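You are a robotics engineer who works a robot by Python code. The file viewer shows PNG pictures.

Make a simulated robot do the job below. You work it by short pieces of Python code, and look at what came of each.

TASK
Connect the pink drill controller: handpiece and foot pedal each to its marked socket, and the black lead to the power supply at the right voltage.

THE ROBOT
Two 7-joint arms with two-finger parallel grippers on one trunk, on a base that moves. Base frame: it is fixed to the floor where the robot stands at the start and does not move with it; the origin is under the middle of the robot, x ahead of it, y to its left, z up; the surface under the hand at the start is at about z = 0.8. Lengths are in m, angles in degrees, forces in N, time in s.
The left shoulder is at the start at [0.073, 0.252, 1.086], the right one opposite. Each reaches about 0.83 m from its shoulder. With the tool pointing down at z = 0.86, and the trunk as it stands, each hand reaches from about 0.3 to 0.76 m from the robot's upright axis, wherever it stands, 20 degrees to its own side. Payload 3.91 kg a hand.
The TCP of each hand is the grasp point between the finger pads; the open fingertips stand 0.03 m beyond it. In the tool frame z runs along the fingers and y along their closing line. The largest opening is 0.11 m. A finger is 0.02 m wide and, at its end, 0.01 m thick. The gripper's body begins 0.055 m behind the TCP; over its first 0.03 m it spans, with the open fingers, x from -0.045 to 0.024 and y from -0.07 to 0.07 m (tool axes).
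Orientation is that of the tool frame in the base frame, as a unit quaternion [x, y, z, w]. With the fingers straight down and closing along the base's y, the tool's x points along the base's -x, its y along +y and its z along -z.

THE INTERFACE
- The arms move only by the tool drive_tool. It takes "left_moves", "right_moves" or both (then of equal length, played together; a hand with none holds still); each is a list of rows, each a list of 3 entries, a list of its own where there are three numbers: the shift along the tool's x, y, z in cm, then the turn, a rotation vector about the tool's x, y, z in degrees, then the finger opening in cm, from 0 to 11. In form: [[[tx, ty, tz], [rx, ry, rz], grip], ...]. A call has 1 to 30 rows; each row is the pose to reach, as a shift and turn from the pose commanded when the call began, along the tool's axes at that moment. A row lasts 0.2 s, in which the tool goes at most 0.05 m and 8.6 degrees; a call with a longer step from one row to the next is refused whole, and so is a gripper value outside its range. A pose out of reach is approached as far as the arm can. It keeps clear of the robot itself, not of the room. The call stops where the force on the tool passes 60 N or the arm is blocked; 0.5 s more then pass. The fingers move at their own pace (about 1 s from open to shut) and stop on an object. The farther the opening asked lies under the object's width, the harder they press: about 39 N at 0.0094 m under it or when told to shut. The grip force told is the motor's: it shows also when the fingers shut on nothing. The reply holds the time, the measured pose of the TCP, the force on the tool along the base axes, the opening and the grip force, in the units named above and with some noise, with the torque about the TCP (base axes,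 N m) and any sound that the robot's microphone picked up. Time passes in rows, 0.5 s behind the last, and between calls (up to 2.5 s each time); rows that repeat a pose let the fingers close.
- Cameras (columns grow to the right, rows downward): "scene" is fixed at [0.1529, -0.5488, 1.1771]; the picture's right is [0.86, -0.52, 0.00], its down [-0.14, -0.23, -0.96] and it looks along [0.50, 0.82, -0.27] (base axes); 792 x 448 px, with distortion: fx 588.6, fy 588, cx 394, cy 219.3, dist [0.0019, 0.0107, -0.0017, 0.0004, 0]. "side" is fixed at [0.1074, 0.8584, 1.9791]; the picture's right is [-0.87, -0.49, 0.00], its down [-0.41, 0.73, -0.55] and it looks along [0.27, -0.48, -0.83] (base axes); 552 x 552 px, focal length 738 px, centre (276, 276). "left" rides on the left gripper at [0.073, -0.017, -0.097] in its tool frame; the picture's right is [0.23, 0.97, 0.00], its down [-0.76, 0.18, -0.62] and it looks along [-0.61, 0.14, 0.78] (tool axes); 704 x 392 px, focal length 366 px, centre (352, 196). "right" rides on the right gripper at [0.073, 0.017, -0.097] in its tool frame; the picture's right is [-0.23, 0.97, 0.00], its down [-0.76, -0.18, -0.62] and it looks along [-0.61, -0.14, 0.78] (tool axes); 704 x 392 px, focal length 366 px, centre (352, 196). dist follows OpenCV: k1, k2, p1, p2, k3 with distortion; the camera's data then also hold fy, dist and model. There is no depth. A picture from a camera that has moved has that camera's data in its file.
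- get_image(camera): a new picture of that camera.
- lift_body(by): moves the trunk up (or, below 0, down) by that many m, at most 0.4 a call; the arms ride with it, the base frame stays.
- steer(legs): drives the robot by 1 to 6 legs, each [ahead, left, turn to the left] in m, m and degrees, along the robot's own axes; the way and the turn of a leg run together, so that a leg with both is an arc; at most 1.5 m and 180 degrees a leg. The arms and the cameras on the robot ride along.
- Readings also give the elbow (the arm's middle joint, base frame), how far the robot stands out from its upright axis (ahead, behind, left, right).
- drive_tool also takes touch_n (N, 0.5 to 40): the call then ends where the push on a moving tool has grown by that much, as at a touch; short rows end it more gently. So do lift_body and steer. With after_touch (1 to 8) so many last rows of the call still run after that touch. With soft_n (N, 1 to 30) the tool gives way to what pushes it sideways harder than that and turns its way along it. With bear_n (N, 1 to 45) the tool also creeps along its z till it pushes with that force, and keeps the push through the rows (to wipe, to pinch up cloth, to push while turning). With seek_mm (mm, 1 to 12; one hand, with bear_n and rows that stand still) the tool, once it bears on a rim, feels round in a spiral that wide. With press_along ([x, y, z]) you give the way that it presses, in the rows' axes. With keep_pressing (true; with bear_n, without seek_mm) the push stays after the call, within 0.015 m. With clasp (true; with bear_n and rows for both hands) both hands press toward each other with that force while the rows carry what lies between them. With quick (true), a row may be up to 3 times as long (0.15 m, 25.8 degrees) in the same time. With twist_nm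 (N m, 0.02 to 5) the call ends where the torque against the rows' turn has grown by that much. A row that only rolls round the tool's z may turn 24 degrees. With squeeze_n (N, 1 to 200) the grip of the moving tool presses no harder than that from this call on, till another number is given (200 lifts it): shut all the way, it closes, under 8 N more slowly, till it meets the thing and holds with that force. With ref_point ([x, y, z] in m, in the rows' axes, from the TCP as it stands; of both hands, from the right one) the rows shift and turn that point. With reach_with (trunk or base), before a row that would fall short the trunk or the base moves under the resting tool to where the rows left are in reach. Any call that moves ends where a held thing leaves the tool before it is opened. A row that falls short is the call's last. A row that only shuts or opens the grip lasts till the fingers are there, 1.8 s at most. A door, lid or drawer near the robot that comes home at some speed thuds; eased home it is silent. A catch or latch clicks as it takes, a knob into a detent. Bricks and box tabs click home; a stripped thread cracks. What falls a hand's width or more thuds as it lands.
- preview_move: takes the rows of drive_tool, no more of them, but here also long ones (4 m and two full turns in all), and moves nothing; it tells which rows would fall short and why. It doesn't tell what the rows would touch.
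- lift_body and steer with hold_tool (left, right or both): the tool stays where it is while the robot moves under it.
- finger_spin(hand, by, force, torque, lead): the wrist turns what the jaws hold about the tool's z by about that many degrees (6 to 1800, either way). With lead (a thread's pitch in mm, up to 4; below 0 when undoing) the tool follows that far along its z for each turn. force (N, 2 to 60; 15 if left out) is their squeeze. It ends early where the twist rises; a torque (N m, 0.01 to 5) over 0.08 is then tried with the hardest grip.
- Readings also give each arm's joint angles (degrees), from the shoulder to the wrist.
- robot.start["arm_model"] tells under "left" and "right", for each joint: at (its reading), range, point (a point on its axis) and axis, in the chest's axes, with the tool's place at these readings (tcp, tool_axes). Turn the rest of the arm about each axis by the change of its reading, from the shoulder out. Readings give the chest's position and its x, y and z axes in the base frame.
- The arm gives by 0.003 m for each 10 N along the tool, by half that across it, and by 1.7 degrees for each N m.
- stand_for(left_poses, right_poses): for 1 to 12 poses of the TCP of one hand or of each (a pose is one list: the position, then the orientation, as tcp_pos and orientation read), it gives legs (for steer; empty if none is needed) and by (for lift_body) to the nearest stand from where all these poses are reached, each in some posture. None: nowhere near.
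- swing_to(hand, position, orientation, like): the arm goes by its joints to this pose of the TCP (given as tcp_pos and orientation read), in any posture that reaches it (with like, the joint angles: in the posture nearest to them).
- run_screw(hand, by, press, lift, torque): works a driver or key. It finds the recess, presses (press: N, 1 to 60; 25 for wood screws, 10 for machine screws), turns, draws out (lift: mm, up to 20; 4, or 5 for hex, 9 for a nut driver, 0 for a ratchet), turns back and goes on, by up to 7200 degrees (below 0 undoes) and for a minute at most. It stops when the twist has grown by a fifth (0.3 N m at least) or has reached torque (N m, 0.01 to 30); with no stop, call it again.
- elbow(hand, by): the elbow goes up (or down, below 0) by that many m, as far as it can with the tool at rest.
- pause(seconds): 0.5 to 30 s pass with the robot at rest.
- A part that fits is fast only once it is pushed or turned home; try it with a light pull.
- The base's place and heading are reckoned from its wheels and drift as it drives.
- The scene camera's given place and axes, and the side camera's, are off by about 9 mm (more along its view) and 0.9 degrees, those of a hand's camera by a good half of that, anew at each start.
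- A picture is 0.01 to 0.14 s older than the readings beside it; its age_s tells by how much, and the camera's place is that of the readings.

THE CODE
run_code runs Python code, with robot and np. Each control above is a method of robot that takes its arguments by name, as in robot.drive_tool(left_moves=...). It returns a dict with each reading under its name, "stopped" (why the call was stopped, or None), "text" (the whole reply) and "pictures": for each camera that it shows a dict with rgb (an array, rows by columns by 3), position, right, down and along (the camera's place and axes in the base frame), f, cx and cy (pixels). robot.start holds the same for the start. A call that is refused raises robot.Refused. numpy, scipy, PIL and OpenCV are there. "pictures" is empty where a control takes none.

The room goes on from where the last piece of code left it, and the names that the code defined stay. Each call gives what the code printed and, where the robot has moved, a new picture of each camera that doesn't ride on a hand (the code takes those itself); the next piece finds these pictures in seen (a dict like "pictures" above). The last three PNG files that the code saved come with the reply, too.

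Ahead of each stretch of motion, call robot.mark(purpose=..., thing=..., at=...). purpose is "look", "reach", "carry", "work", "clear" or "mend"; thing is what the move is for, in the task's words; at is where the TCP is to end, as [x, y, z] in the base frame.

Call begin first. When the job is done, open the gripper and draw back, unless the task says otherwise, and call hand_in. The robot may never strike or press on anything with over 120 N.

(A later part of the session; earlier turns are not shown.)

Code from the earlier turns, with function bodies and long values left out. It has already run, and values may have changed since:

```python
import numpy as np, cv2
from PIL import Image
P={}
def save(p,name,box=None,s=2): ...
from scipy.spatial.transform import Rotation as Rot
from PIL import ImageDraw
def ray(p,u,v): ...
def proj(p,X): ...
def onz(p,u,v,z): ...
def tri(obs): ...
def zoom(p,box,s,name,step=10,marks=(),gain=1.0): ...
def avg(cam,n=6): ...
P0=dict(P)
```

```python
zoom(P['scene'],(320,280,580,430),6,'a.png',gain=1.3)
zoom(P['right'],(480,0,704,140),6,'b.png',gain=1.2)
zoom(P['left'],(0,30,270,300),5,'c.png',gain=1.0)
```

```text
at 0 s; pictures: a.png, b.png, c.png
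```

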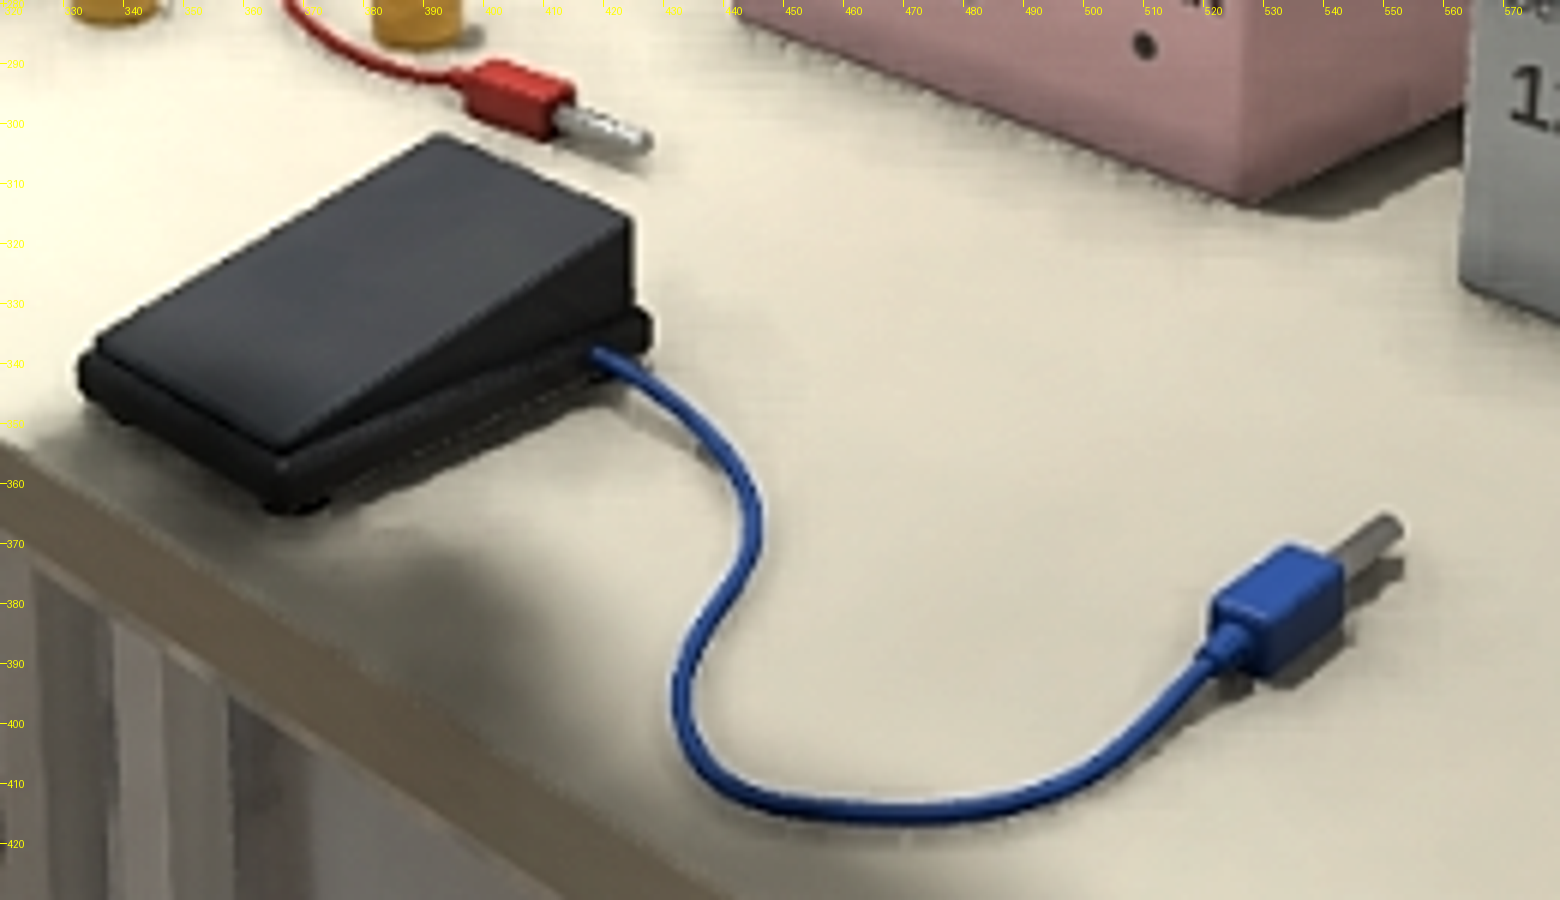

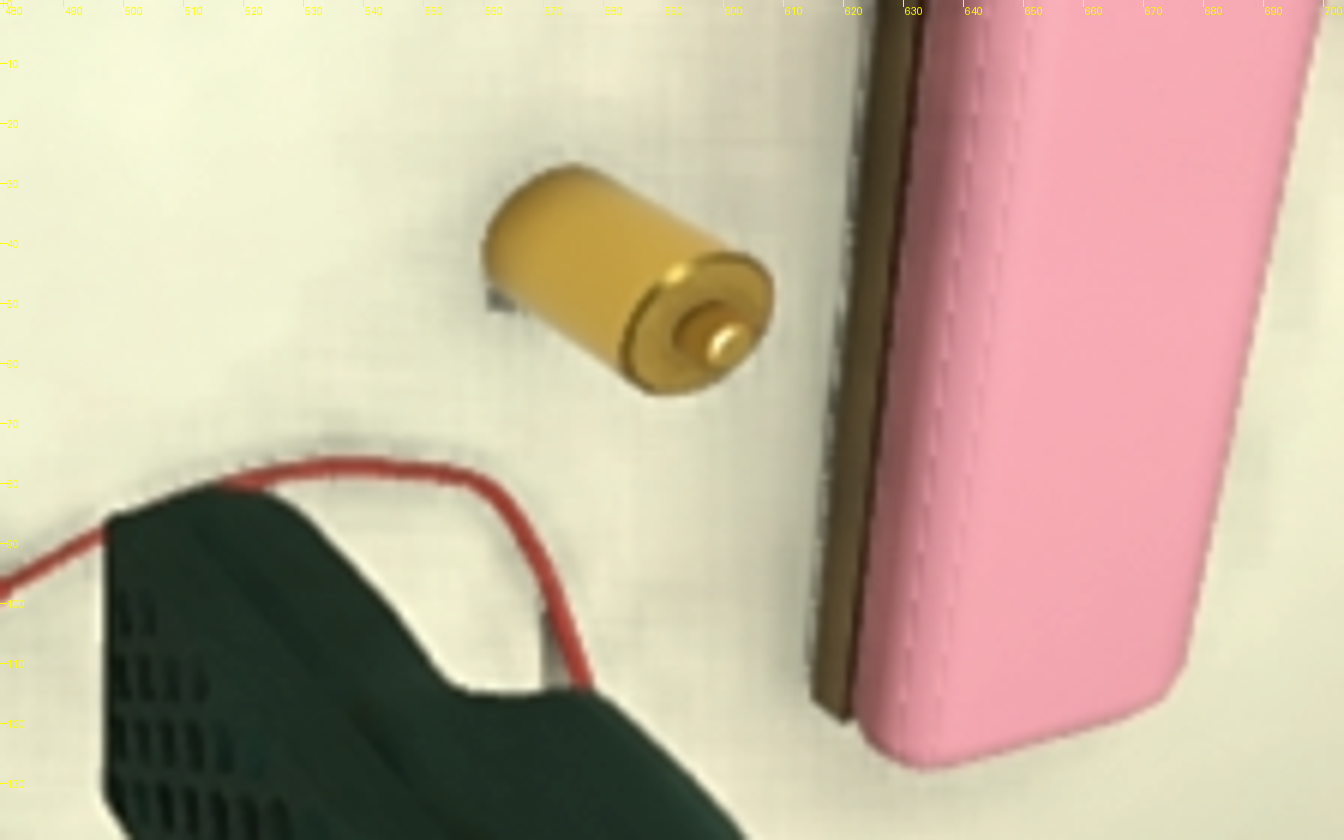

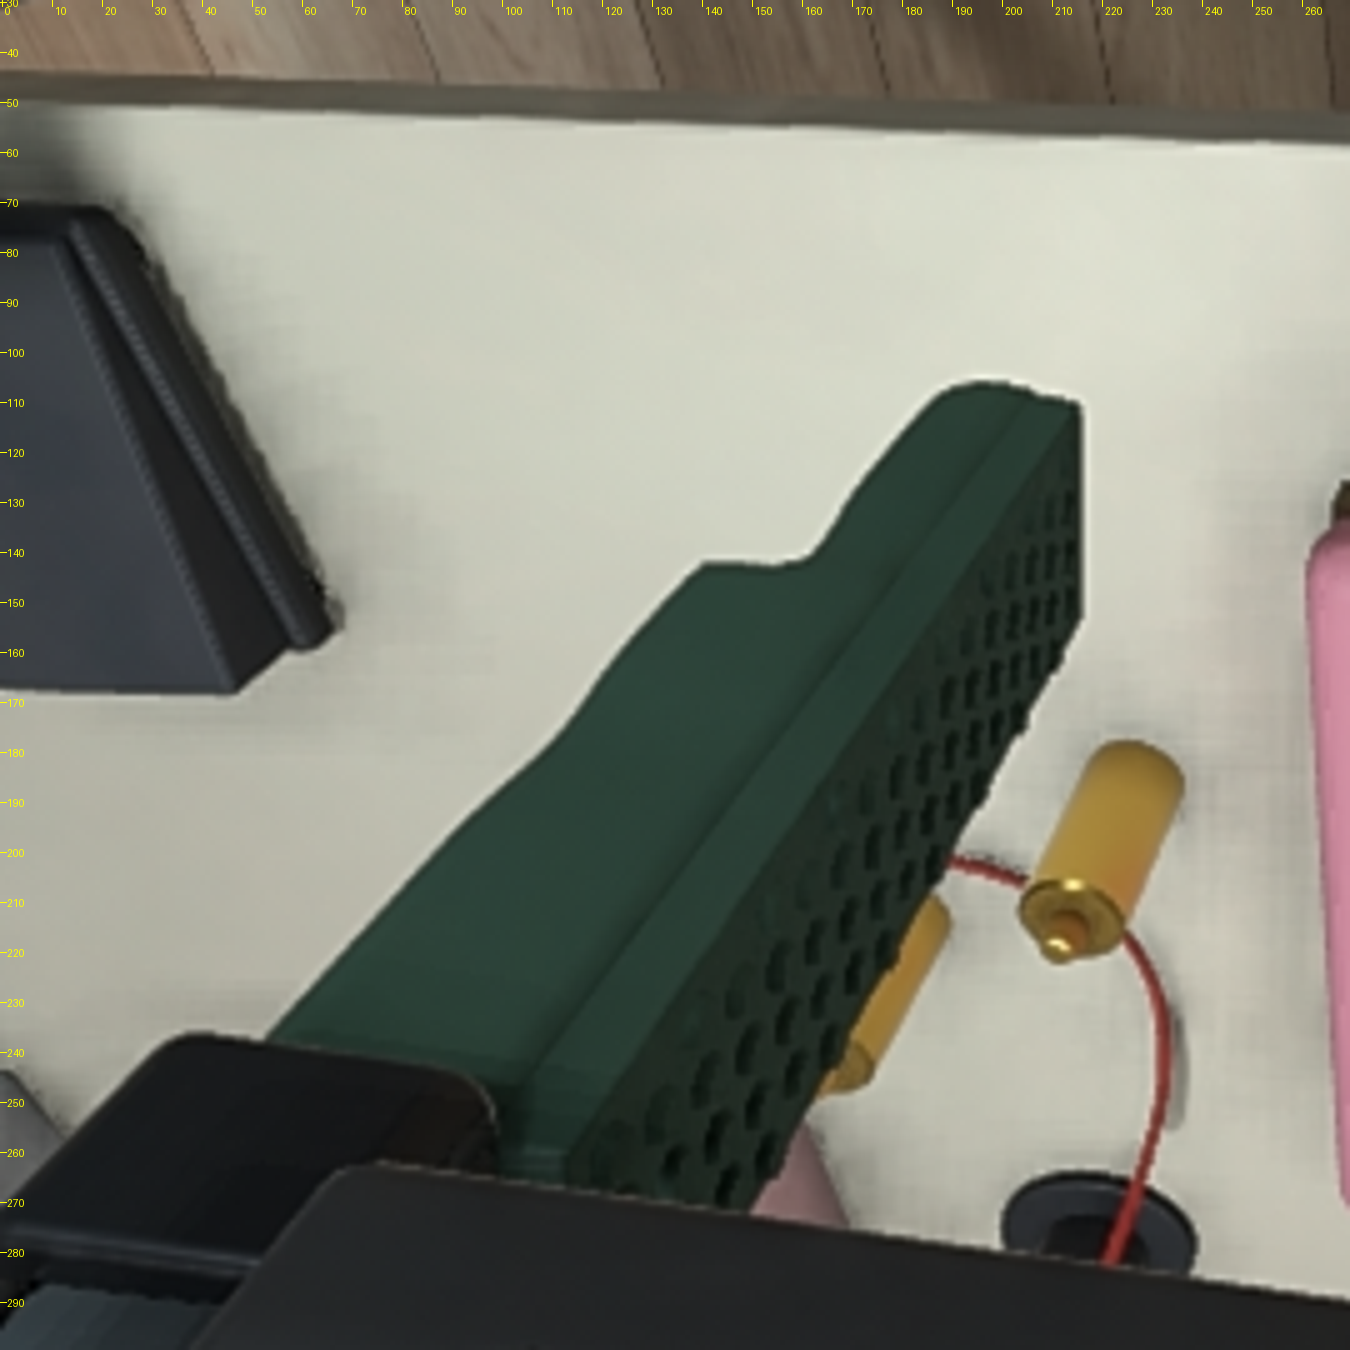

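```python
from scipy.optimize import least_squares
OBS=[] # (name, picture key, u, v, sigma)
def add(key,box,s,d,sig=0.7):
    for n,(x,y) in d.items(): OBS.append((n,key,box[0]+x/s,box[1]+y/s,sig))
PIC={c:dict(P0[c],cam=c) for c in P0}
add('scene',(430,200),6,dict(H=(146,411),PD=(307,466),IN=(484.5,526),V12=(927,676),V24=(1161.5,755)),0.3)
add('scene',(430,200),6,dict(dFL=(247,166),dBL=(314,147),dBR=(476,189),dFR=(412,210)))
add('side',(100,80),5,dict(H=(434,760),PD=(489,651),IN=(542,545),V12=(648,334),V24=(692,244),dBL=(230,629),dFL=(298,649),dFR=(361,536),dBR=(292,516)),0.4)
add('side',(100,80),5,dict(btip=(917,398),rtip=(671,808),b1=(516,930),b2=(569,1133),tR=(1371,353),pBR=(918,672),pBL=(868,798)))
add('right',(230,80),5,dict(H=(1204,468),PD=(1007,534),IN=(822,596),V12=(458,718),V24=(307,768),dFR=(1108,773),dFL=(1321,712),dBL=(1338,778),dBR=(1133,838)),0.3)
add('right',(230,80),5,dict(btip=(218,434),rtip=(1008,204),pBR=(648,112)))
add('right',(0,0),2,dict(tR=(285,168),pBL=(818,160)),1.0)
add('scene',(160,200),5,dict(b2=(888,213),b1=(1143,231),rtip=(1341,520),tL=(20,280),pin1=(674,168),pin2=(969,103)))
add('side',(100,370),6,dict(Atip=(772,803),Btip=(341,620),tL=(803,1066),pin1=(166,336)))
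add('left',(300,50),6,dict(Atip=(1074,272),Btip=(886,826),tL=(1428,108)))
add('left',(0,0),2,dict(pin1=(806,469),pin2=(778,598)),1.0)
add('scene',(320,280),6,dict(btip=(1396,522),pBL=(440,133),pBR=(632,218)))
add('right',(480,0),6,dict(b2=(733,346)))
add('left',(0,30),5,dict(b2=(1058,952),pBL=(236,693)))
CAMS=['scene','side','left','right']
CAL={c:np.zeros(6) for c in CAMS}
def cor(p,e=None,cam=None):
    e=CAL[cam or p['cam']] if e is None else e
    M=np.array([p['right'],p['down'],p['along']]).T
    q=dict(p);q['position']=np.array(p['position'])+M@e[:3]
    M2=M@Rot.from_rotvec(e[3:]).as_matrix();q['right'],q['down'],q['along']=M2.T
    return q
def bundle(extra=None,verbose=True):
    names=sorted({o[0] for o in OBS})
    names=[n for n in names if sum(o[0]==n for o in OBS)>1]
    X0=[tri([(cor(PIC[k]),u,v) for m,k,u,v,s in OBS if m==n])[0] for n in names]
    x0=np.r_[np.concatenate([CAL[c] for c in CAMS]),np.ravel(X0)]
    def f(x):
        E={c:x[6*i:6*i+6] for i,c in enumerate(CAMS)};X=dict(zip(names,x[24:].reshape(-1,3)))
        Q={k:cor(p,E[p['cam']]) for k,p in PIC.items()}
        r=[(proj(Q[k],X[n])-[u,v])/s for n,k,u,v,s in OBS if n in X]
        for c in CAMS:
            k=1 if c in('scene','side') else .55
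            r.append(E[c]/(k*np.array([.004,.004,.007,.009,.009,.009])))
        r.append(np.array([X['tL'][2]-X['tR'][2],X['H'][2]-X['PD'][2],X['IN'][2]-X['PD'][2],X['V12'][2]-X['V24'][2]])/.0004)
        if extra: r.append(extra(X,E))
        return np.concatenate(r)
    s=least_squares(f,x0,x_scale=0.01,loss='soft_l1',f_scale=2)
    for i,c in enumerate(CAMS): CAL[c]=s.x[6*i:6*i+6]
    X=dict(zip(names,s.x[24:].reshape(-1,3)))
    sd=np.sqrt(np.diag(np.linalg.inv(s.jac.T@s.jac)))[24:].reshape(-1,3)
    if verbose:
        for c in CAMS: print(c,CAL[c][:3]*1000,np.degrees(CAL[c][3:]))
        for n,d in zip(names,sd): print(n,X[n],np.round(d*1000,1),[(k,*np.round(proj(cor(PIC[k]),X[n])-[u,v],1).tolist()) for m,k,u,v,_ in OBS if m==n])
    return X
X=bundle()
```

```text
scene [-3.3792  2.9068 -2.4862] [ 0.3677 -0.951   0.5066]
side [-0.587  -2.2082 -1.018 ] [ 0.1972 -0.3017 -0.1745]
left [-1.0753 -2.4214 -1.9409] [ 0.2123 -0.3279  0.1357]
right [2.5648 2.5955 1.0396] [-0.2989  0.0806 -0.0121]
Atip [0.3495 0.5898 0.8092] [3.  3.  4.5] [('side', 0.1, 0.1), ('left', -0.0, 0.1)]
Btip [0.4775 0.6047 0.8085] [3.4 3.1 4.4] [('side', -0.0, -0.1), ('left', 0.0, -0.0)]
H [0.6895 0.188  0.8401] [3.5 2.6 3.6] [('scene', -0.0, -0.1), ('side', 0.0, 0.2), ('right', -0.1, 0.1)]
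IN [0.7115 0.0748 0.8402] [3.6 2.7 3.6] [('scene', 0.1, -0.0), ('side', 0.1, 0.1), ('right', 0.1, -0.0)]
PD [0.7004 0.1313 0.8402] [3.5 2.6 3.6] [('scene', 0.1, -0.0), ('side', 0.1, -0.0), ('right', 0.1, -0.1)]
V12 [ 0.7353 -0.0459  0.8402] [3.7 3.  3.7] [('scene', 0.0, 0.0), ('side', 0.1, -0.0), ('right', 0.1, -0.0)]
V24 [ 0.7461 -0.1003  0.8401] [3.8 3.2 3.7] [('scene', -0.1, 0.1), ('side', 0.2, 0.0), ('right', 0.0, 0.2)]
b1 [0.6047 0.2574 0.8739] [3.3 2.7 3.5] [('side', -0.3, -0.5), ('scene', -0.4, 0.3)]
b2 [0.5415 0.3196 0.874 ] [3.  2.4 3.3] [('side', 0.2, -1.4), ('scene', -0.2, 0.4), ('right', 0.2, 0.1), ('left', 0.4, -0.1)]
btip [ 0.632  -0.0931  0.8118] [3.4 3.1 3.7] [('side', -0.2, -0.2), ('right', -0.0, -0.1), ('scene', -0.1, 0.0)]
dBL [0.761  0.2085 0.8994] [3.7 2.7 3.5] [('scene', -0.5, -0.1), ('side', -0.1, 0.1), ('right', -0.1, 0.1)]
dBR [0.7721 0.1509 0.8999] [3.8 2.7 3.5] [('scene', 0.2, -0.3), ('side', -0.0, 0.1), ('right', -0.0, -0.0)]
dFL [0.7336 0.2036 0.8993] [3.6 2.6 3.5] [('scene', -0.4, -0.1), ('side', -0.2, -0.1), ('right', -0.1, -0.1)]
dFR [0.7441 0.1455 0.8993] [3.7 2.6 3.5] [('scene', -0.3, 0.0), ('side', -0.2, -0.2), ('right', -0.0, -0.1)]
pBL [0.5343 0.121  0.84  ] [2.9 2.6 3.4] [('side', -0.2, -0.1), ('right', 0.8, 0.5), ('scene', -0.1, 0.3), ('left', -0.3, -0.3)]
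pBR [0.5474 0.0571 0.8405] [3.  2.6 3.4] [('side', 0.0, -0.3), ('right', 0.2, -0.4), ('scene', 0.3, -0.1)]
pin1 [0.5586 0.5665 0.8257] [3.5 3.1 4. ] [('scene', 0.5, -0.2), ('side', 0.5, 0.6), ('left', -0.2, 0.6)]
pin2 [0.7052 0.5891 0.8258] [4.7 4.  4.5] [('scene', -0.1, 0.1), ('left', -0.0, 0.2)]
rtip [0.6096 0.1448 0.8114] [3.3 2.6 3.7] [('side', 0.1, 0.0), ('right', 0.0, 0.1), ('scene', -0.0, 0.0)]
tL [0.3094 0.6418 0.8009] [3.  3.2 4.1] [('scene', -0.0, -0.4), ('side', -0.2, 0.0), ('left', -0.1, -0.2)]
tR [ 0.4766 -0.2192  0.8009] [3.4 4.5 4.1] [('side', -0.3, 0.7), ('right', -0.7, 0.3)]
at 0 s; pictures: none, as the robot has not moved
```

```python
def projv(p,Xs):
    d=Xs-np.array(p['position']);c=np.stack([d@p['right'],d@p['down'],d@p['along']],-1)
    x,y=c[...,0]/c[...,2],c[...,1]/c[...,2]
    if 'dist' in p:
        k1,k2,p1,p2,k3=p['dist'];r2=x*x+y*y;k=1+k1*r2+k2*r2*r2
        x,y=x*k+2*p1*x*y+p2*(r2+2*x*x),y*k+p1*(r2+2*y*y)+2*p2*x*y
    return p['cx']+p['f']*x,p['cy']+p.get('fy',p['f'])*y
def ortho(p,xr,yr,z,res,name,grid=0.05,gain=1.2,marks=()):
    xs=np.arange(xr[1],xr[0],-res);ys=np.arange(yr[1],yr[0],-res)
    G=np.stack([*np.meshgrid(xs,ys,indexing='ij'),np.full((len(xs),len(ys)),z)],-1)
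    u,v=projv(p,G)
    a=cv2.remap(p['rgb'],(u-.5).astype(np.float32),(v-.5).astype(np.float32),cv2.INTER_CUBIC)
    im=Image.fromarray(np.clip(a*float(gain),0,255).astype(np.uint8));d=ImageDraw.Draw(im,'RGBA')
    for x in np.arange(np.ceil(xr[0]/grid)*grid,xr[1],grid):
        r=(xr[1]-x)/res;d.line([0,r,im.width,r],fill=(0,255,255,70));d.text((2,r),'%.3f'%x,fill=(255,0,255))
    for y in np.arange(np.ceil(yr[0]/grid)*grid,yr[1],grid):
        c=(yr[1]-y)/res;d.line([c,0,c,im.height],fill=(0,255,255,70));d.text((c,2),'%.3f'%y,fill=(255,0,255))
    for m in marks:
        c,r=(yr[1]-m[1])/res,(xr[1]-m[0])/res;d.ellipse([c-4,r-4,c+4,r+4],outline=(0,255,0,255))
    im.save(name)
ortho(cor(PIC['side']),(.28,.92),(-.25,.7),.807,.0006,'a.png',marks=list(X.values()))
# red lead in 3D
side=cor(PIC['side']);scene=cor(PIC['scene'])
print('stand base',onz(side,100+162/5,80+985/5,.808))
print('handpiece top',tri([(side,100+100/5,80+770/5),(scene,150+745/2.6,150+100/2.6)]))
print('lead apex',tri([(side,100+120/5,80+728/5),(scene,150+712/2.6,150+55/2.6)]))
pts=[(100,770),(88,740),(120,728),(180,770),(220,830),(242,910),(260,1010),(300,1085),(370,1140),(440,1155),(500,1138),(560,1088),(600,1020),(625,940)]
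sc=np.array([(745,100),(745,75),(730,58),(712,55),(690,65),(670,95),(655,150),(645,210),(632,255),(602,298),(580,315),(567,330),(575,348),(600,365),(640,373)])/2.6+150
scd=np.concatenate([np.linspace(a,b,20) for a,b in zip(sc[:-1],sc[1:])])
for x,y in pts:
    res=[tri([(side,100+x/5,80+y/5),(scene,*q)]) for q in scd]
    e=np.array([np.abs(r[1]).sum() for r in res]);idx=[i for i in range(len(e)) if e[i]<=e[max(0,i-15):i+15].min() and e[i]<3]
    print((x,y),[(i,res[i][0].round(3).tolist()) for i in idx])
```

```text
stand base [0.7374 0.3105 0.808 ]
handpiece top (array([0.7366, 0.3107, 0.9459]), [array([-0.2, -0.3]), array([-0.3,  0.2])])
lead apex (array([0.7153, 0.3143, 0.9818]), [array([1. , 1.7]), array([ 1.5, -1.2])])
(100, 770) [(0, [0.737, 0.311, 0.946]), (63, [0.718, 0.327, 0.976])]
(88, 740) [(17, [0.737, 0.311, 0.962]), (39, [0.729, 0.318, 0.975]), (40, [0.729, 0.318, 0.975]), (41, [0.729, 0.318, 0.976])]
(120, 728) [(15, [0.731, 0.301, 0.962]), (44, [0.721, 0.31, 0.978])]
(180, 770) [(78, [0.694, 0.313, 0.975]), (79, [0.694, 0.313, 0.975]), (80, [0.694, 0.313, 0.975])]
(220, 830) [(101, [0.679, 0.316, 0.954])]
(242, 910) [(118, [0.672, 0.323, 0.919])]
(260, 1010) [(141, [0.667, 0.331, 0.871])]
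(300, 1085) [(164, [0.653, 0.334, 0.835])]
(370, 1140) [(185, [0.627, 0.331, 0.812]), (279, [0.649, 0.309, 0.762])]
(440, 1155) [(209, [0.604, 0.321, 0.805]), (259, [0.616, 0.307, 0.776]), (260, [0.616, 0.307, 0.776])]
(500, 1138) [(239, [0.593, 0.299, 0.796]), (240, [0.593, 0.299, 0.796])]
(560, 1088) [(239, [0.58, 0.275, 0.807]), (240, [0.58, 0.275, 0.807])]
(600, 1020) [(205, [0.572, 0.256, 0.835]), (262, [0.583, 0.241, 0.806]), (263, [0.584, 0.24, 0.805])]
(625, 940) [(183, [0.575, 0.231, 0.854]), (279, [0.591, 0.208, 0.811])]
at 0 s; pictures: a.png
```

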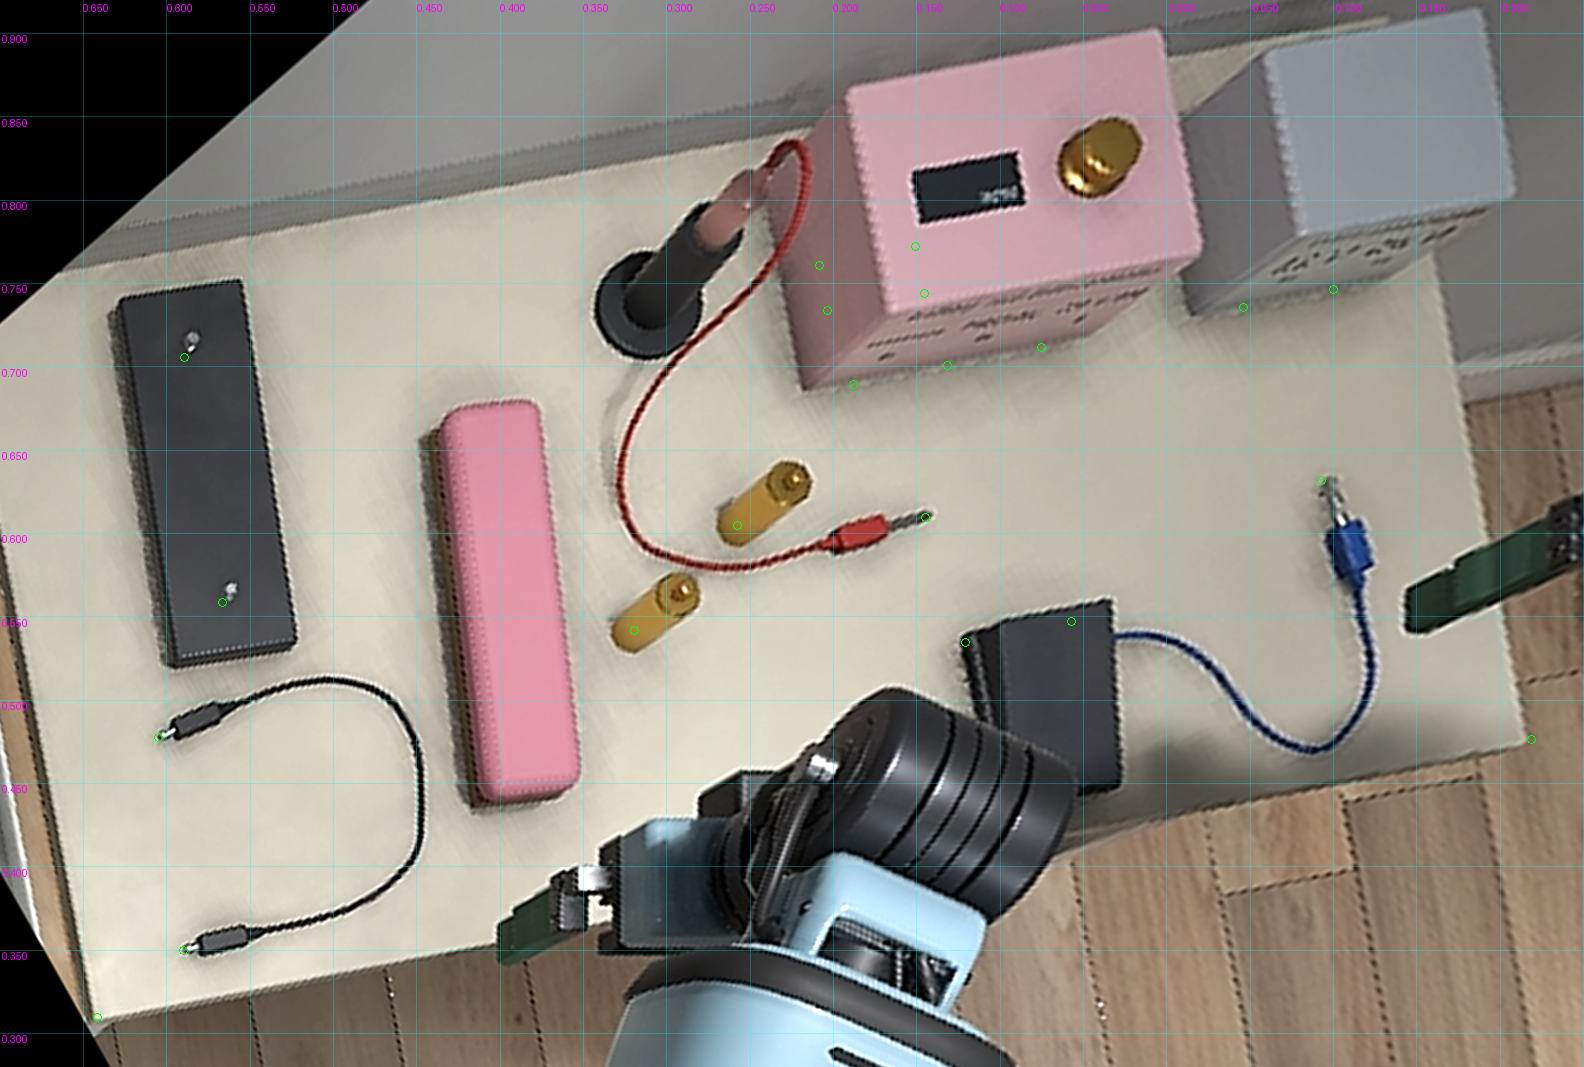

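```python
R0=np.diag([-1.,1,-1])
def ori(yaw,tilt,roll=0): return Rot.from_euler('ZYX',[yaw,-tilt,roll],degrees=True)*Rot.from_matrix(R0)
YAW=11.1;N=np.array([np.cos(np.radians(YAW)),np.sin(np.radians(YAW)),0]);T=np.array([-N[1],N[0],0]);Z=np.array([0,0,1.])
CMD={h:[np.array(robot.start[h+'_tcp_pos']),Rot.from_quat(robot.start[h+'_orientation']),11.0] for h in('left','right')}
def rel(h,p,R,g):
    p0,Rc,_=CMD[h]
    return [(Rc.inv().apply(np.asarray(p)-p0)*100).tolist(),np.degrees((Rc.inv()*R).as_rotvec()).tolist(),float(g)]
def tcp_for(c,R,d=0.023): return np.asarray(c)-R.apply([0,0,d])
tg={'red':([.600,.183,.809],-75),'H':(X['H']-.017*N,YAW),'blue':([.590,-.108,.809],17),'PD':(X['PD']-.017*N,YAW),'A':([.355,.566,.808],101),'B':([.487,.582,.808],114),'IN':(X['IN']-.017*N,YAW),'V24':(X['V24']-.017*N,YAW)}
for n,(c,y) in tg.items():
  for h in('left','right'):
    if h=='right' and n in 'AB': continue
    for th in(0,15,30):
        R=ori(y,th);p=tcp_for(c,R)
        r=robot.preview_move(**{h+'_moves':[rel(h,p,R,3)]})
        print(n,h,th,r['text'][:330].replace('\n',' '))
```

```text
all short: row 1 (row 1: the arm would meet the robot's body; short by 0.262 m and 50.0 degrees; no clear posture reaches the last pose from here; it does with the base 0.141 m ahead and 0.141 to the left; with reach_with the robot looks for a place from which the rows are in reach)
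red right 30 right hand would fall short: row 1 (row 1: the arm would meet the robot's body; short by 0.296 m and 59.0 degrees; no clear posture reaches the last pose from here; it does with the base 0.141 m ahead and 0.141 to the left; with reach_with the robot looks for a place from which the rows are in reach)
H left 0 left hand would fall short: row 1 (row 1: joint 2 at its end (1 is at the shoulder); short by 0.08 m and 2.0 degrees; another posture of the arm reaches the last pose; with reach_with the robot looks for a place from which the rows are in reach)
H left 15 left hand would fall short: row 1 (row 1: joint 2 at its end (1 is at the shoulder); short by 0.044 m and 2.0 degrees; another posture of the arm reaches the last pose; with reach_with the robot looks for a place from which the rows are in reach)
H left 30 left hand would fall short: row 1 (row 1: joint 2 at its end (1 is at the shoulder); short by 0.014 m and 1.0 degrees; another posture of the arm reaches the last pose; with reach_with the robot looks for a place from which the rows are in reach)
H right 0 right hand would fall short: row 1 (row 1: the arm would meet the robot's body; short by 0.273 m and 7.0 degrees; no clear posture reaches the last pose from here; it does with the base 0.141 m ahead and 0.141 to the left; with reach_with the robot looks for a place from which the rows are in reach)
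H right 15 right hand would fall short: row 1 (row 1: the arm would meet the robot's body; short by 0.226 m and 10.0 degrees; no clear posture reaches the last pose from here; it does with the base 0.071 m ahead and 0.071 to the left; with reach_with the robot looks for a place from which the rows are in reach)
H right 30 right hand would fall short: row 1 (row 1: the arm would meet the robot's body; short by 0.144 m and 12.0 degrees; no clear posture reaches the last pose from here; it does with the base 0.1 m ahead and 0.0 to the left; it does with the tool turned by [22.0, -17.0, 11.0] degrees about the base axes; with reach_with the robot loo
blue left 0 left hand would fall short: row 1 (row 1: the arm would meet the other arm; short by 0.363 m and 10.0 degrees; no clear posture reaches the last pose from here; it does with the base 0.1 m ahead and 0.0 to the left; it does with the tool turned by [-14.0, -4.0, 0.0] degrees about the base axes; with reach_with the robot looks fo
blue left 15 left hand would fall short: row 1 (row 1: the arm would meet the other arm; short by 0.369 m and 12.0 degrees; another posture of the arm reaches the last pose; with reach_with the robot looks for a place from which the rows are in reach)
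blue left 30 left hand would fall short: row 1 (row 1: the arm would meet the other arm; short by 0.357 m and 18.0 degrees; another posture of the arm reaches the last pose; with reach_with the robot looks for a place from which the rows are in reach)
blue right 0 every row is in reach
blue right 15 every row is in reach
blue right 30 every row is in reach
PD left 0 left hand would fall short: row 1 (row 1: joint 2 at its end (1 is at the shoulder); short by 0.128 m and 3.0 degrees; another posture of the arm reaches the last pose; with reach_with the robot looks for a place from which the rows are in reach)
PD left 15 left hand would fall short: row 1 (row 1: joint 2 at its end (1 is at the shoulder); short by 0.1 m and 4.0 degrees; another posture of the arm reaches the last pose; with reach_with the robot looks for a place from which the rows are in reach)
PD left 30 left hand would fall short: row 1 (row 1: joint 2 at its end (1 is at the shoulder); short by 0.075 m and 4.0 degrees; another posture of the arm reaches the last pose; with reach_with the robot looks for a place from which the rows are in reach)
PD right 0 right hand would fall short: row 1 (row 1: the arm would meet the robot's body; short by 0.214 m and 6.0 degrees; no clear posture reaches the last pose from here; it does with the base 0.2 m ahead and 0.0 to the left; with reach_with the robot looks for a place from which the rows are in reach)
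PD right 15 right hand would fall short: row 1 (row 1: the arm would meet the robot's body; short by 0.122 m and 6.0 degrees; no clear posture reaches the last pose from here; it does with the base 0.1 m ahead and 0.0 to the left; it does with the tool turned by [24.0, -17.0, 5.0] degrees about the base axes; with reach_with the robot looks
PD right 30 right hand would fall short: row 1 (row 1: the arm would meet the robot's body; short by 0.013 m and 1.0 degrees; another posture of the arm reaches the last pose; with reach_with the robot looks for a place from which the rows are in reach)
A left 0 every row is in reach
A left 15 every row is in reach
A left 30 every row is in reach
B left 0 every row is in reach
B left 15 every row is in reach
B left 30 every row is in reach
IN left 0 left hand would fall short: row 1 (row 1: joint 2 at its end (1 is at the shoulder); short by 0.178 m and 4.0 degrees; the last pose is in reach with the trunk moved by -0.05 m; with reach_with the robot looks for a place from which the rows are in reach)
IN left 15 left hand would fall short: row 1 (row 1: joint 2 at its end (1 is at the shoulder); short by 0.155 m and 5.0 degrees; another posture of the arm reaches the last pose; with reach_with the robot looks for a place from which the rows are in reach)
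IN left 30 left hand would fall short: row 1 (row 1: joint 2 at its end (1 is at the shoulder); short by 0.136 m and 7.0 degrees; another posture of the arm reaches the last pose; with reach_with the robot looks for a place from which the rows are in reach)
IN right 0 right hand would fall short: row 1 (row 1: the arm would meet the robot's body; short by 0.144 m and 4.0 degrees; no clear posture reaches the last pose from here; it does with the base 0.071 m ahead and 0.071 to the left and the trunk moved by -0.15; with reach_with the robot looks for a place from which the rows are in reach)
IN right 15 right hand would fall short: row 1 (row 1: the arm would meet the robot's body; short by 0.034 m and 2.0 degrees; no clear posture reaches the last pose from here; it does with the base 0.1 m ahead and 0.0 to the left; it does with the tool turned by [24.0, -17.0, 5.0] degrees about the base axes; with reach_with the robot looks
IN right 30 every row is in reach
V24 left 0 left hand would fall short: row 1 (row 1: joint 2 at its end (1 is at the shoulder); short by 0.342 m and 5.0 degrees; no clear posture reaches the last pose from here; it does with the base 0.2 m ahead and 0.0 to the left; with reach_with the robot looks for a place from which the rows are in reach)
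V24 left 15 left hand would fall short: row 1 (row 1: joint 2 at its end (1 is at the shoulder); short by 0.329 m and 8.0 degrees; no clear posture reaches the last pose from here; it does with the base 0.2 m ahead and 0.0 to the left; with reach_with the robot looks for a place from which the rows are in reach)
V24 left 30 left hand would fall short: row 1 (row 1: the arm would meet the other arm; short by 0.398 m and 17.0 degrees; no clear posture reaches the last pose from here; it does with the base 0.1 m ahead and 0.0 to the left; with reach_with the robot looks for a place from which the rows are in reach)
V24 right 0 right hand would fall short: row 1 (row 1: the arm is stretched; short by 0.054 m and 1.0 degrees; no clear posture reaches the last pose from here; it does with the base 0.1 m ahead and 0.0 to the left; it does with the tool turned by [6.0, -29.0, 0.0] degrees about the base axes; with reach_with the robot looks for a place fro
V24 right 15 every row is in reach
V24 right 30 every row is in reach
at 0 s; pictures: scene, side
```

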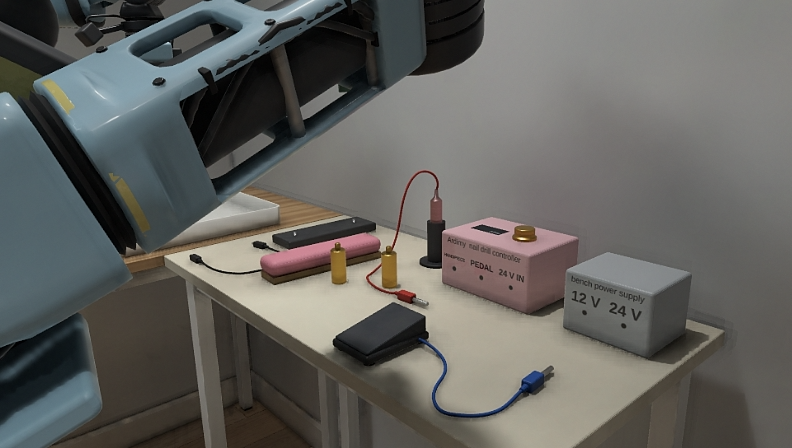

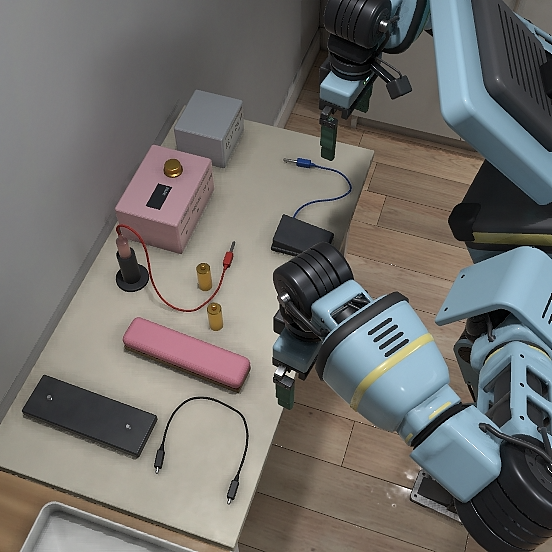

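```python
AM=robot.start['arm_model']
CH=[np.array(robot.start['chest position']),np.array(robot.start['chest axes']).T]
def rmat(a,t):
    K=np.array([[0,-a[2],a[1]],[a[2],0,-a[0]],[-a[1],a[0],0]]);return np.eye(3)+np.sin(t)*K+(1-np.cos(t))*K@K
def fk(h,q,ch=None):
    ch=ch or CH;m=AM[h];R=np.eye(3);t=np.zeros(3);pts=[];axs=[]
    for i in range(7):
        a=np.array(m['axis'][i]);a=a/np.linalg.norm(a);p=np.array(m['point'][i])
        pts.append(ch[0]+ch[1]@(R@p+t));axs.append(ch[1]@R@a)
        Ri=rmat(a,np.radians(q[i]-m['at'][i]));t=t+R@(p-Ri@p);R=R@Ri
    return ch[0]+ch[1]@(R@np.array(m['tcp'])+t),ch[1]@R@np.array(m['tool_axes']).T,np.array(pts),np.array(axs)
for h in AM: print(fk(h,AM[h]['at'])[:3])
def ik(h,p,R,q0,ch=None,it=60):
    q=np.array(q0,float);rg=np.array(AM[h]['range']);Rm=R.as_matrix()
    for k in range(it):
        tp,tr,pts,axs=fk(h,q,ch)
        e=np.r_[p-tp,.3*Rot.from_matrix(Rm@tr.T).as_rotvec()]
        if np.linalg.norm(e)<2e-4: return q,True
        J=np.vstack([np.cross(axs,tp-pts).T,.3*axs.T])
        dq=J.T@np.linalg.solve(J@J.T+4e-4*np.eye(6),e);dq*=min(1,.4/np.abs(dq).max())
        q=np.clip(q+np.degrees(dq),rg[:,0]+2,rg[:,1]-2)
    return q,False
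def chest_at(dx,dy,dth):
    Rz=Rot.from_euler('z',dth,degrees=True).as_matrix();return [Rz@CH[0]+[dx,dy,0],Rz@CH[1]]
rng=np.random.default_rng(0)
def sols(h,p,R,ch,n=30):
    rg=np.array(AM[h]['range']);out=[]
    for i in range(n):
        q,ok=ik(h,p,R,AM[h]['at'] if i==0 else rng.uniform(rg[:,0],rg[:,1]),ch)
        if ok and all(np.abs(q-o).max()>25 for o in out): out.append(q)
    return out
ch=chest_at(.10,.03,11)
for n,h,th in [('red','left',10),('H','left',10),('A','left',10),('IN','left',10),('blue','right',20),('PD','right',20),('V24','right',20)]:
    c,y=tg[n];R=ori(y,th);p=tcp_for(c,R);print(n,h)
    for q in sols(h,p,R,ch):
        el=fk(h,q,ch)[2][3]
        if el[2]>.98: print('   ',q.round(),el.round(2))
```

```text
(array([0.2961, 0.4372, 1.0972]), array([[-1.    ,  0.0002, -0.0001],
       [ 0.0002,  1.    ,  0.    ],
       [ 0.0001, -0.    , -1.    ]]), array([[0.0728, 0.1818, 1.0856],
       [0.0728, 0.2518, 1.0856],
       [0.0452, 0.3373, 1.1292],
       [0.0082, 0.5394, 1.243 ],
       [0.1061, 0.5221, 1.2691],
       [0.2961, 0.4372, 1.2872],
       [0.2961, 0.4372, 1.2321]]))
(array([0.4252, 0.0734, 1.168 ]), array([[-1.0001,  0.    ,  0.0008],
       [-0.0001,  1.    ,  0.    ],
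       [-0.0008,  0.    , -1.0001]]), array([[ 0.0728, -0.1822,  1.0856],
       [ 0.0728, -0.2522,  1.0856],
       [ 0.165 , -0.2442,  1.1229],
       [ 0.374 , -0.1978,  1.2197],
       [ 0.4096, -0.1151,  1.2692],
       [ 0.425 ,  0.0734,  1.3581],
       [ 0.425 ,  0.0734,  1.3031]]))
red left
H left
    [ 136.   10. -119.   81.  101.  -63.   67.] [0.44 0.39 1.16]
    [ 142.    6. -129.   81.  -70.   56. -115.] [0.43 0.36 1.19]
    [113.  15. -85.  81.  73. -87.  66.] [0.43 0.41 1.05]
A left
    [ 24. 103. -15. 126.  80. -70. 129.] [0.1  0.62 1.15]
    [  0. 145. -21. 126. 100. -24. 129.] [0.24 0.52 1.3 ]
    [  12.   75.   14.  126. -113.  100.  -60.] [0.06 0.61 1.  ]
    [139. -18. 121. 126. -87. -50. -15.] [0.45 0.28 1.17]
    [  85.   93.  -69.  126. -105.   83.  -54.] [0.08 0.62 1.09]
    [116.  93. -98. 126.  74. -85. 125.] [0.07 0.62 1.08]
    [ 164.   94. -145.  126. -108.   88.  -56.] [0.07 0.62 1.06]
    [  0. 145. -21. 126. -80.  24. -51.] [0.24 0.52 1.3 ]
    [ 20. 107. -14. 126. -99.  66. -50.] [0.11 0.61 1.17]
    [-64.  87.  81. 126.  74. -85. 125.] [0.07 0.62 1.08]
IN left
    [ 145.  -20. -145.   61.  -38.   52. -126.] [0.43 0.22 1.19]
    [ 118.   -5.  -92.   61. -101.   83. -113.] [0.46 0.3  1.07]
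    [118.  -5. -93.  61.  80. -82.  67.] [0.46 0.3  1.07]
    [ 103.   -8.  -66.   61. -128.   98. -120.] [0.45 0.28 1.  ]
blue right
    [ 102.   59.  -85.  131. -123.   81. -112.] [ 0.46 -0.43  1.03]
    [ -21.  145.   27.  131. -119.   40.  -85.] [ 0.49 -0.34  1.24]
    [ -64.  122.   80.  131. -121.   74. -108.] [ 0.47 -0.43  1.06]
    [ 153.   43. -145.  131.   62.  -48.   89.] [ 0.49 -0.37  1.2 ]
    [-27. 137.  35. 131.  62. -48.  89.] [ 0.49 -0.37  1.2 ]
    [-48. 125.  61. 131.  61. -66.  78.] [ 0.48 -0.42  1.11]
PD right
    [ 115.   13.  -90.   87. -115.   83. -105.] [ 0.55 -0.19  1.05]
    [ 153.   -7. -145.   87.  115.  -37.   75.] [ 0.49 -0.09  1.24]
    [ 146.    1. -134.   87.  -79.   47. -101.] [ 0.52 -0.13  1.21]
    [ 128.   11. -108.   87.   78.  -69.   79.] [ 0.55 -0.18  1.12]
    [105.  12. -76.  87.  55. -92.  69.] [ 0.54 -0.18  1.  ]
V24 right
    [ 108.   48.  -81.  102. -114.   80. -125.] [ 0.5  -0.38  1.04]
    [ 142.   42. -127.  102.   82.  -55.   62.] [ 0.51 -0.36  1.16]
    [-37. 139.  51. 102.  83. -53.  63.] [ 0.51 -0.35  1.17]
    [120.  48. -97. 102.  71. -72.  58.] [ 0.5  -0.38  1.08]
    [-59. 132.  82. 102.  72. -71.  58.] [ 0.5  -0.38  1.08]
at 0 s; pictures: none, as the robot has not moved
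```

```python
print(tg['red'])
c,y=tg['red'];R=ori(y,10);p=tcp_for(c,R);print(p,R.as_matrix())
for q0 in ([136,10,-119,81,101,-63,-19],[142,6,-129,81,-70,56,160],AM['left']['at']):
    q,ok=ik('left',p,R,q0,ch);print(q.round(),ok,fk('left',q,ch)[0],fk('left',q,ch)[2][3])
for q in sols('left',p,R,ch): print(q.round(),fk('left',q,ch)[2][3])
print(robot.stand_for(left_poses=[[*tcp_for(tg[n][0],ori(tg[n][1],10)),*ori(tg[n][1],10).as_quat()] for n in('red','H','A','IN')],right_poses=[[*tcp_for(tg[n][0],ori(tg[n][1],20)),*ori(tg[n][1],20).as_quat()] for n in('blue','PD','V24')]))
```

```text
([0.6, 0.183, 0.809], -75)
[0.599  0.1869 0.8317] [[-0.2549  0.9659  0.0449]
 [ 0.9513  0.2588 -0.1677]
 [-0.1736  0.     -0.9848]]
[ 133.   21. -118.   95.  104.  -57.  -19.] True [0.599  0.1869 0.8317] [0.416  0.4436 1.1384]
[ 139.   17. -127.   95.  -68.   49.  158.] True [0.599  0.1869 0.8317] [0.4177 0.4235 1.1723]
[-64. 145.  86.  97.  87. -74. -16.] False [0.6046 0.264  0.8344] [0.3749 0.5095 1.0593]
[  96.   23.  -68.   95. -109.   94.  160.] [0.3912 0.4474 0.961 ]
[  86.   18.  -54.   95.   61. -104.  -25.] [0.3804 0.4199 0.9152]
{'stopped': None, 'text': 'legs: [[0.15, 0.075, 0.0]]\nby: 0.0', 'legs': [[0.15, 0.075, 0.0]], 'by': 0.0, 'pictures': {}}
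at 0 s; pictures: scene, side
```

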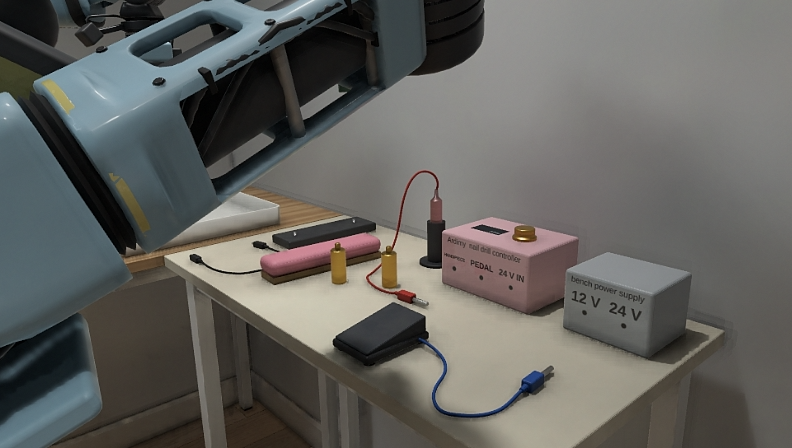

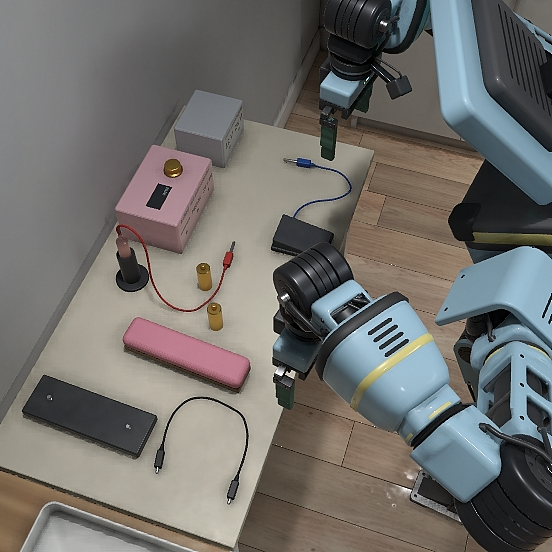

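```python
def fing(op): return [np.array([x,s*op/2,.03]) for s in(-1,1) for x in(.01,-.01)]
def tool2base(h,r,v): return np.array(r[h+'_tcp_pos'])+Rot.from_quat(r[h+'_orientation']).apply(v)
ims=[]
for h in('left','right'):
    m=[proj(cor(PIC[h]),tool2base(h,robot.start,v))-.5 for v in fing(.11)];print(h,np.array(m)+.5)
    for k in(0,2):
        c=((m[k]+m[k+1])/2).astype(int);box=(c[0]-40,c[1]-45,c[0]+40,c[1]+45);print(box)
        zoom(PIC[h],box,8,'t.png',marks=m,gain=1.8);ims.append(Image.open('t.png').copy())
def sheet(ims,name,cols=2):
    w=max(i.width for i in ims);hh=max(i.height for i in ims);S=Image.new('RGB',(w*cols,hh*((len(ims)+cols-1)//cols)))
    for k,i in enumerate(ims): S.paste(i,(k%cols*w,k//cols*hh))
    S.save(name)
sheet(ims[:2],'a.png');sheet(ims[2:],'b.png')
```

```text
left [[221.2171 102.1877]
 [221.0629 148.0051]
 [496.5023 158.1053]
 [475.7338 195.5143]]
(np.int64(180), np.int64(79), np.int64(260), np.int64(169))
(np.int64(445), np.int64(131), np.int64(525), np.int64(221))
right [[207.9921 138.3817]
 [229.633  178.087 ]
 [492.9141  77.2606]
 [492.4151 126.6469]]
(np.int64(178), np.int64(112), np.int64(258), np.int64(202))
(np.int64(452), np.int64(56), np.int64(532), np.int64(146))
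at 0 s; pictures: t.png, a.png, b.png
```

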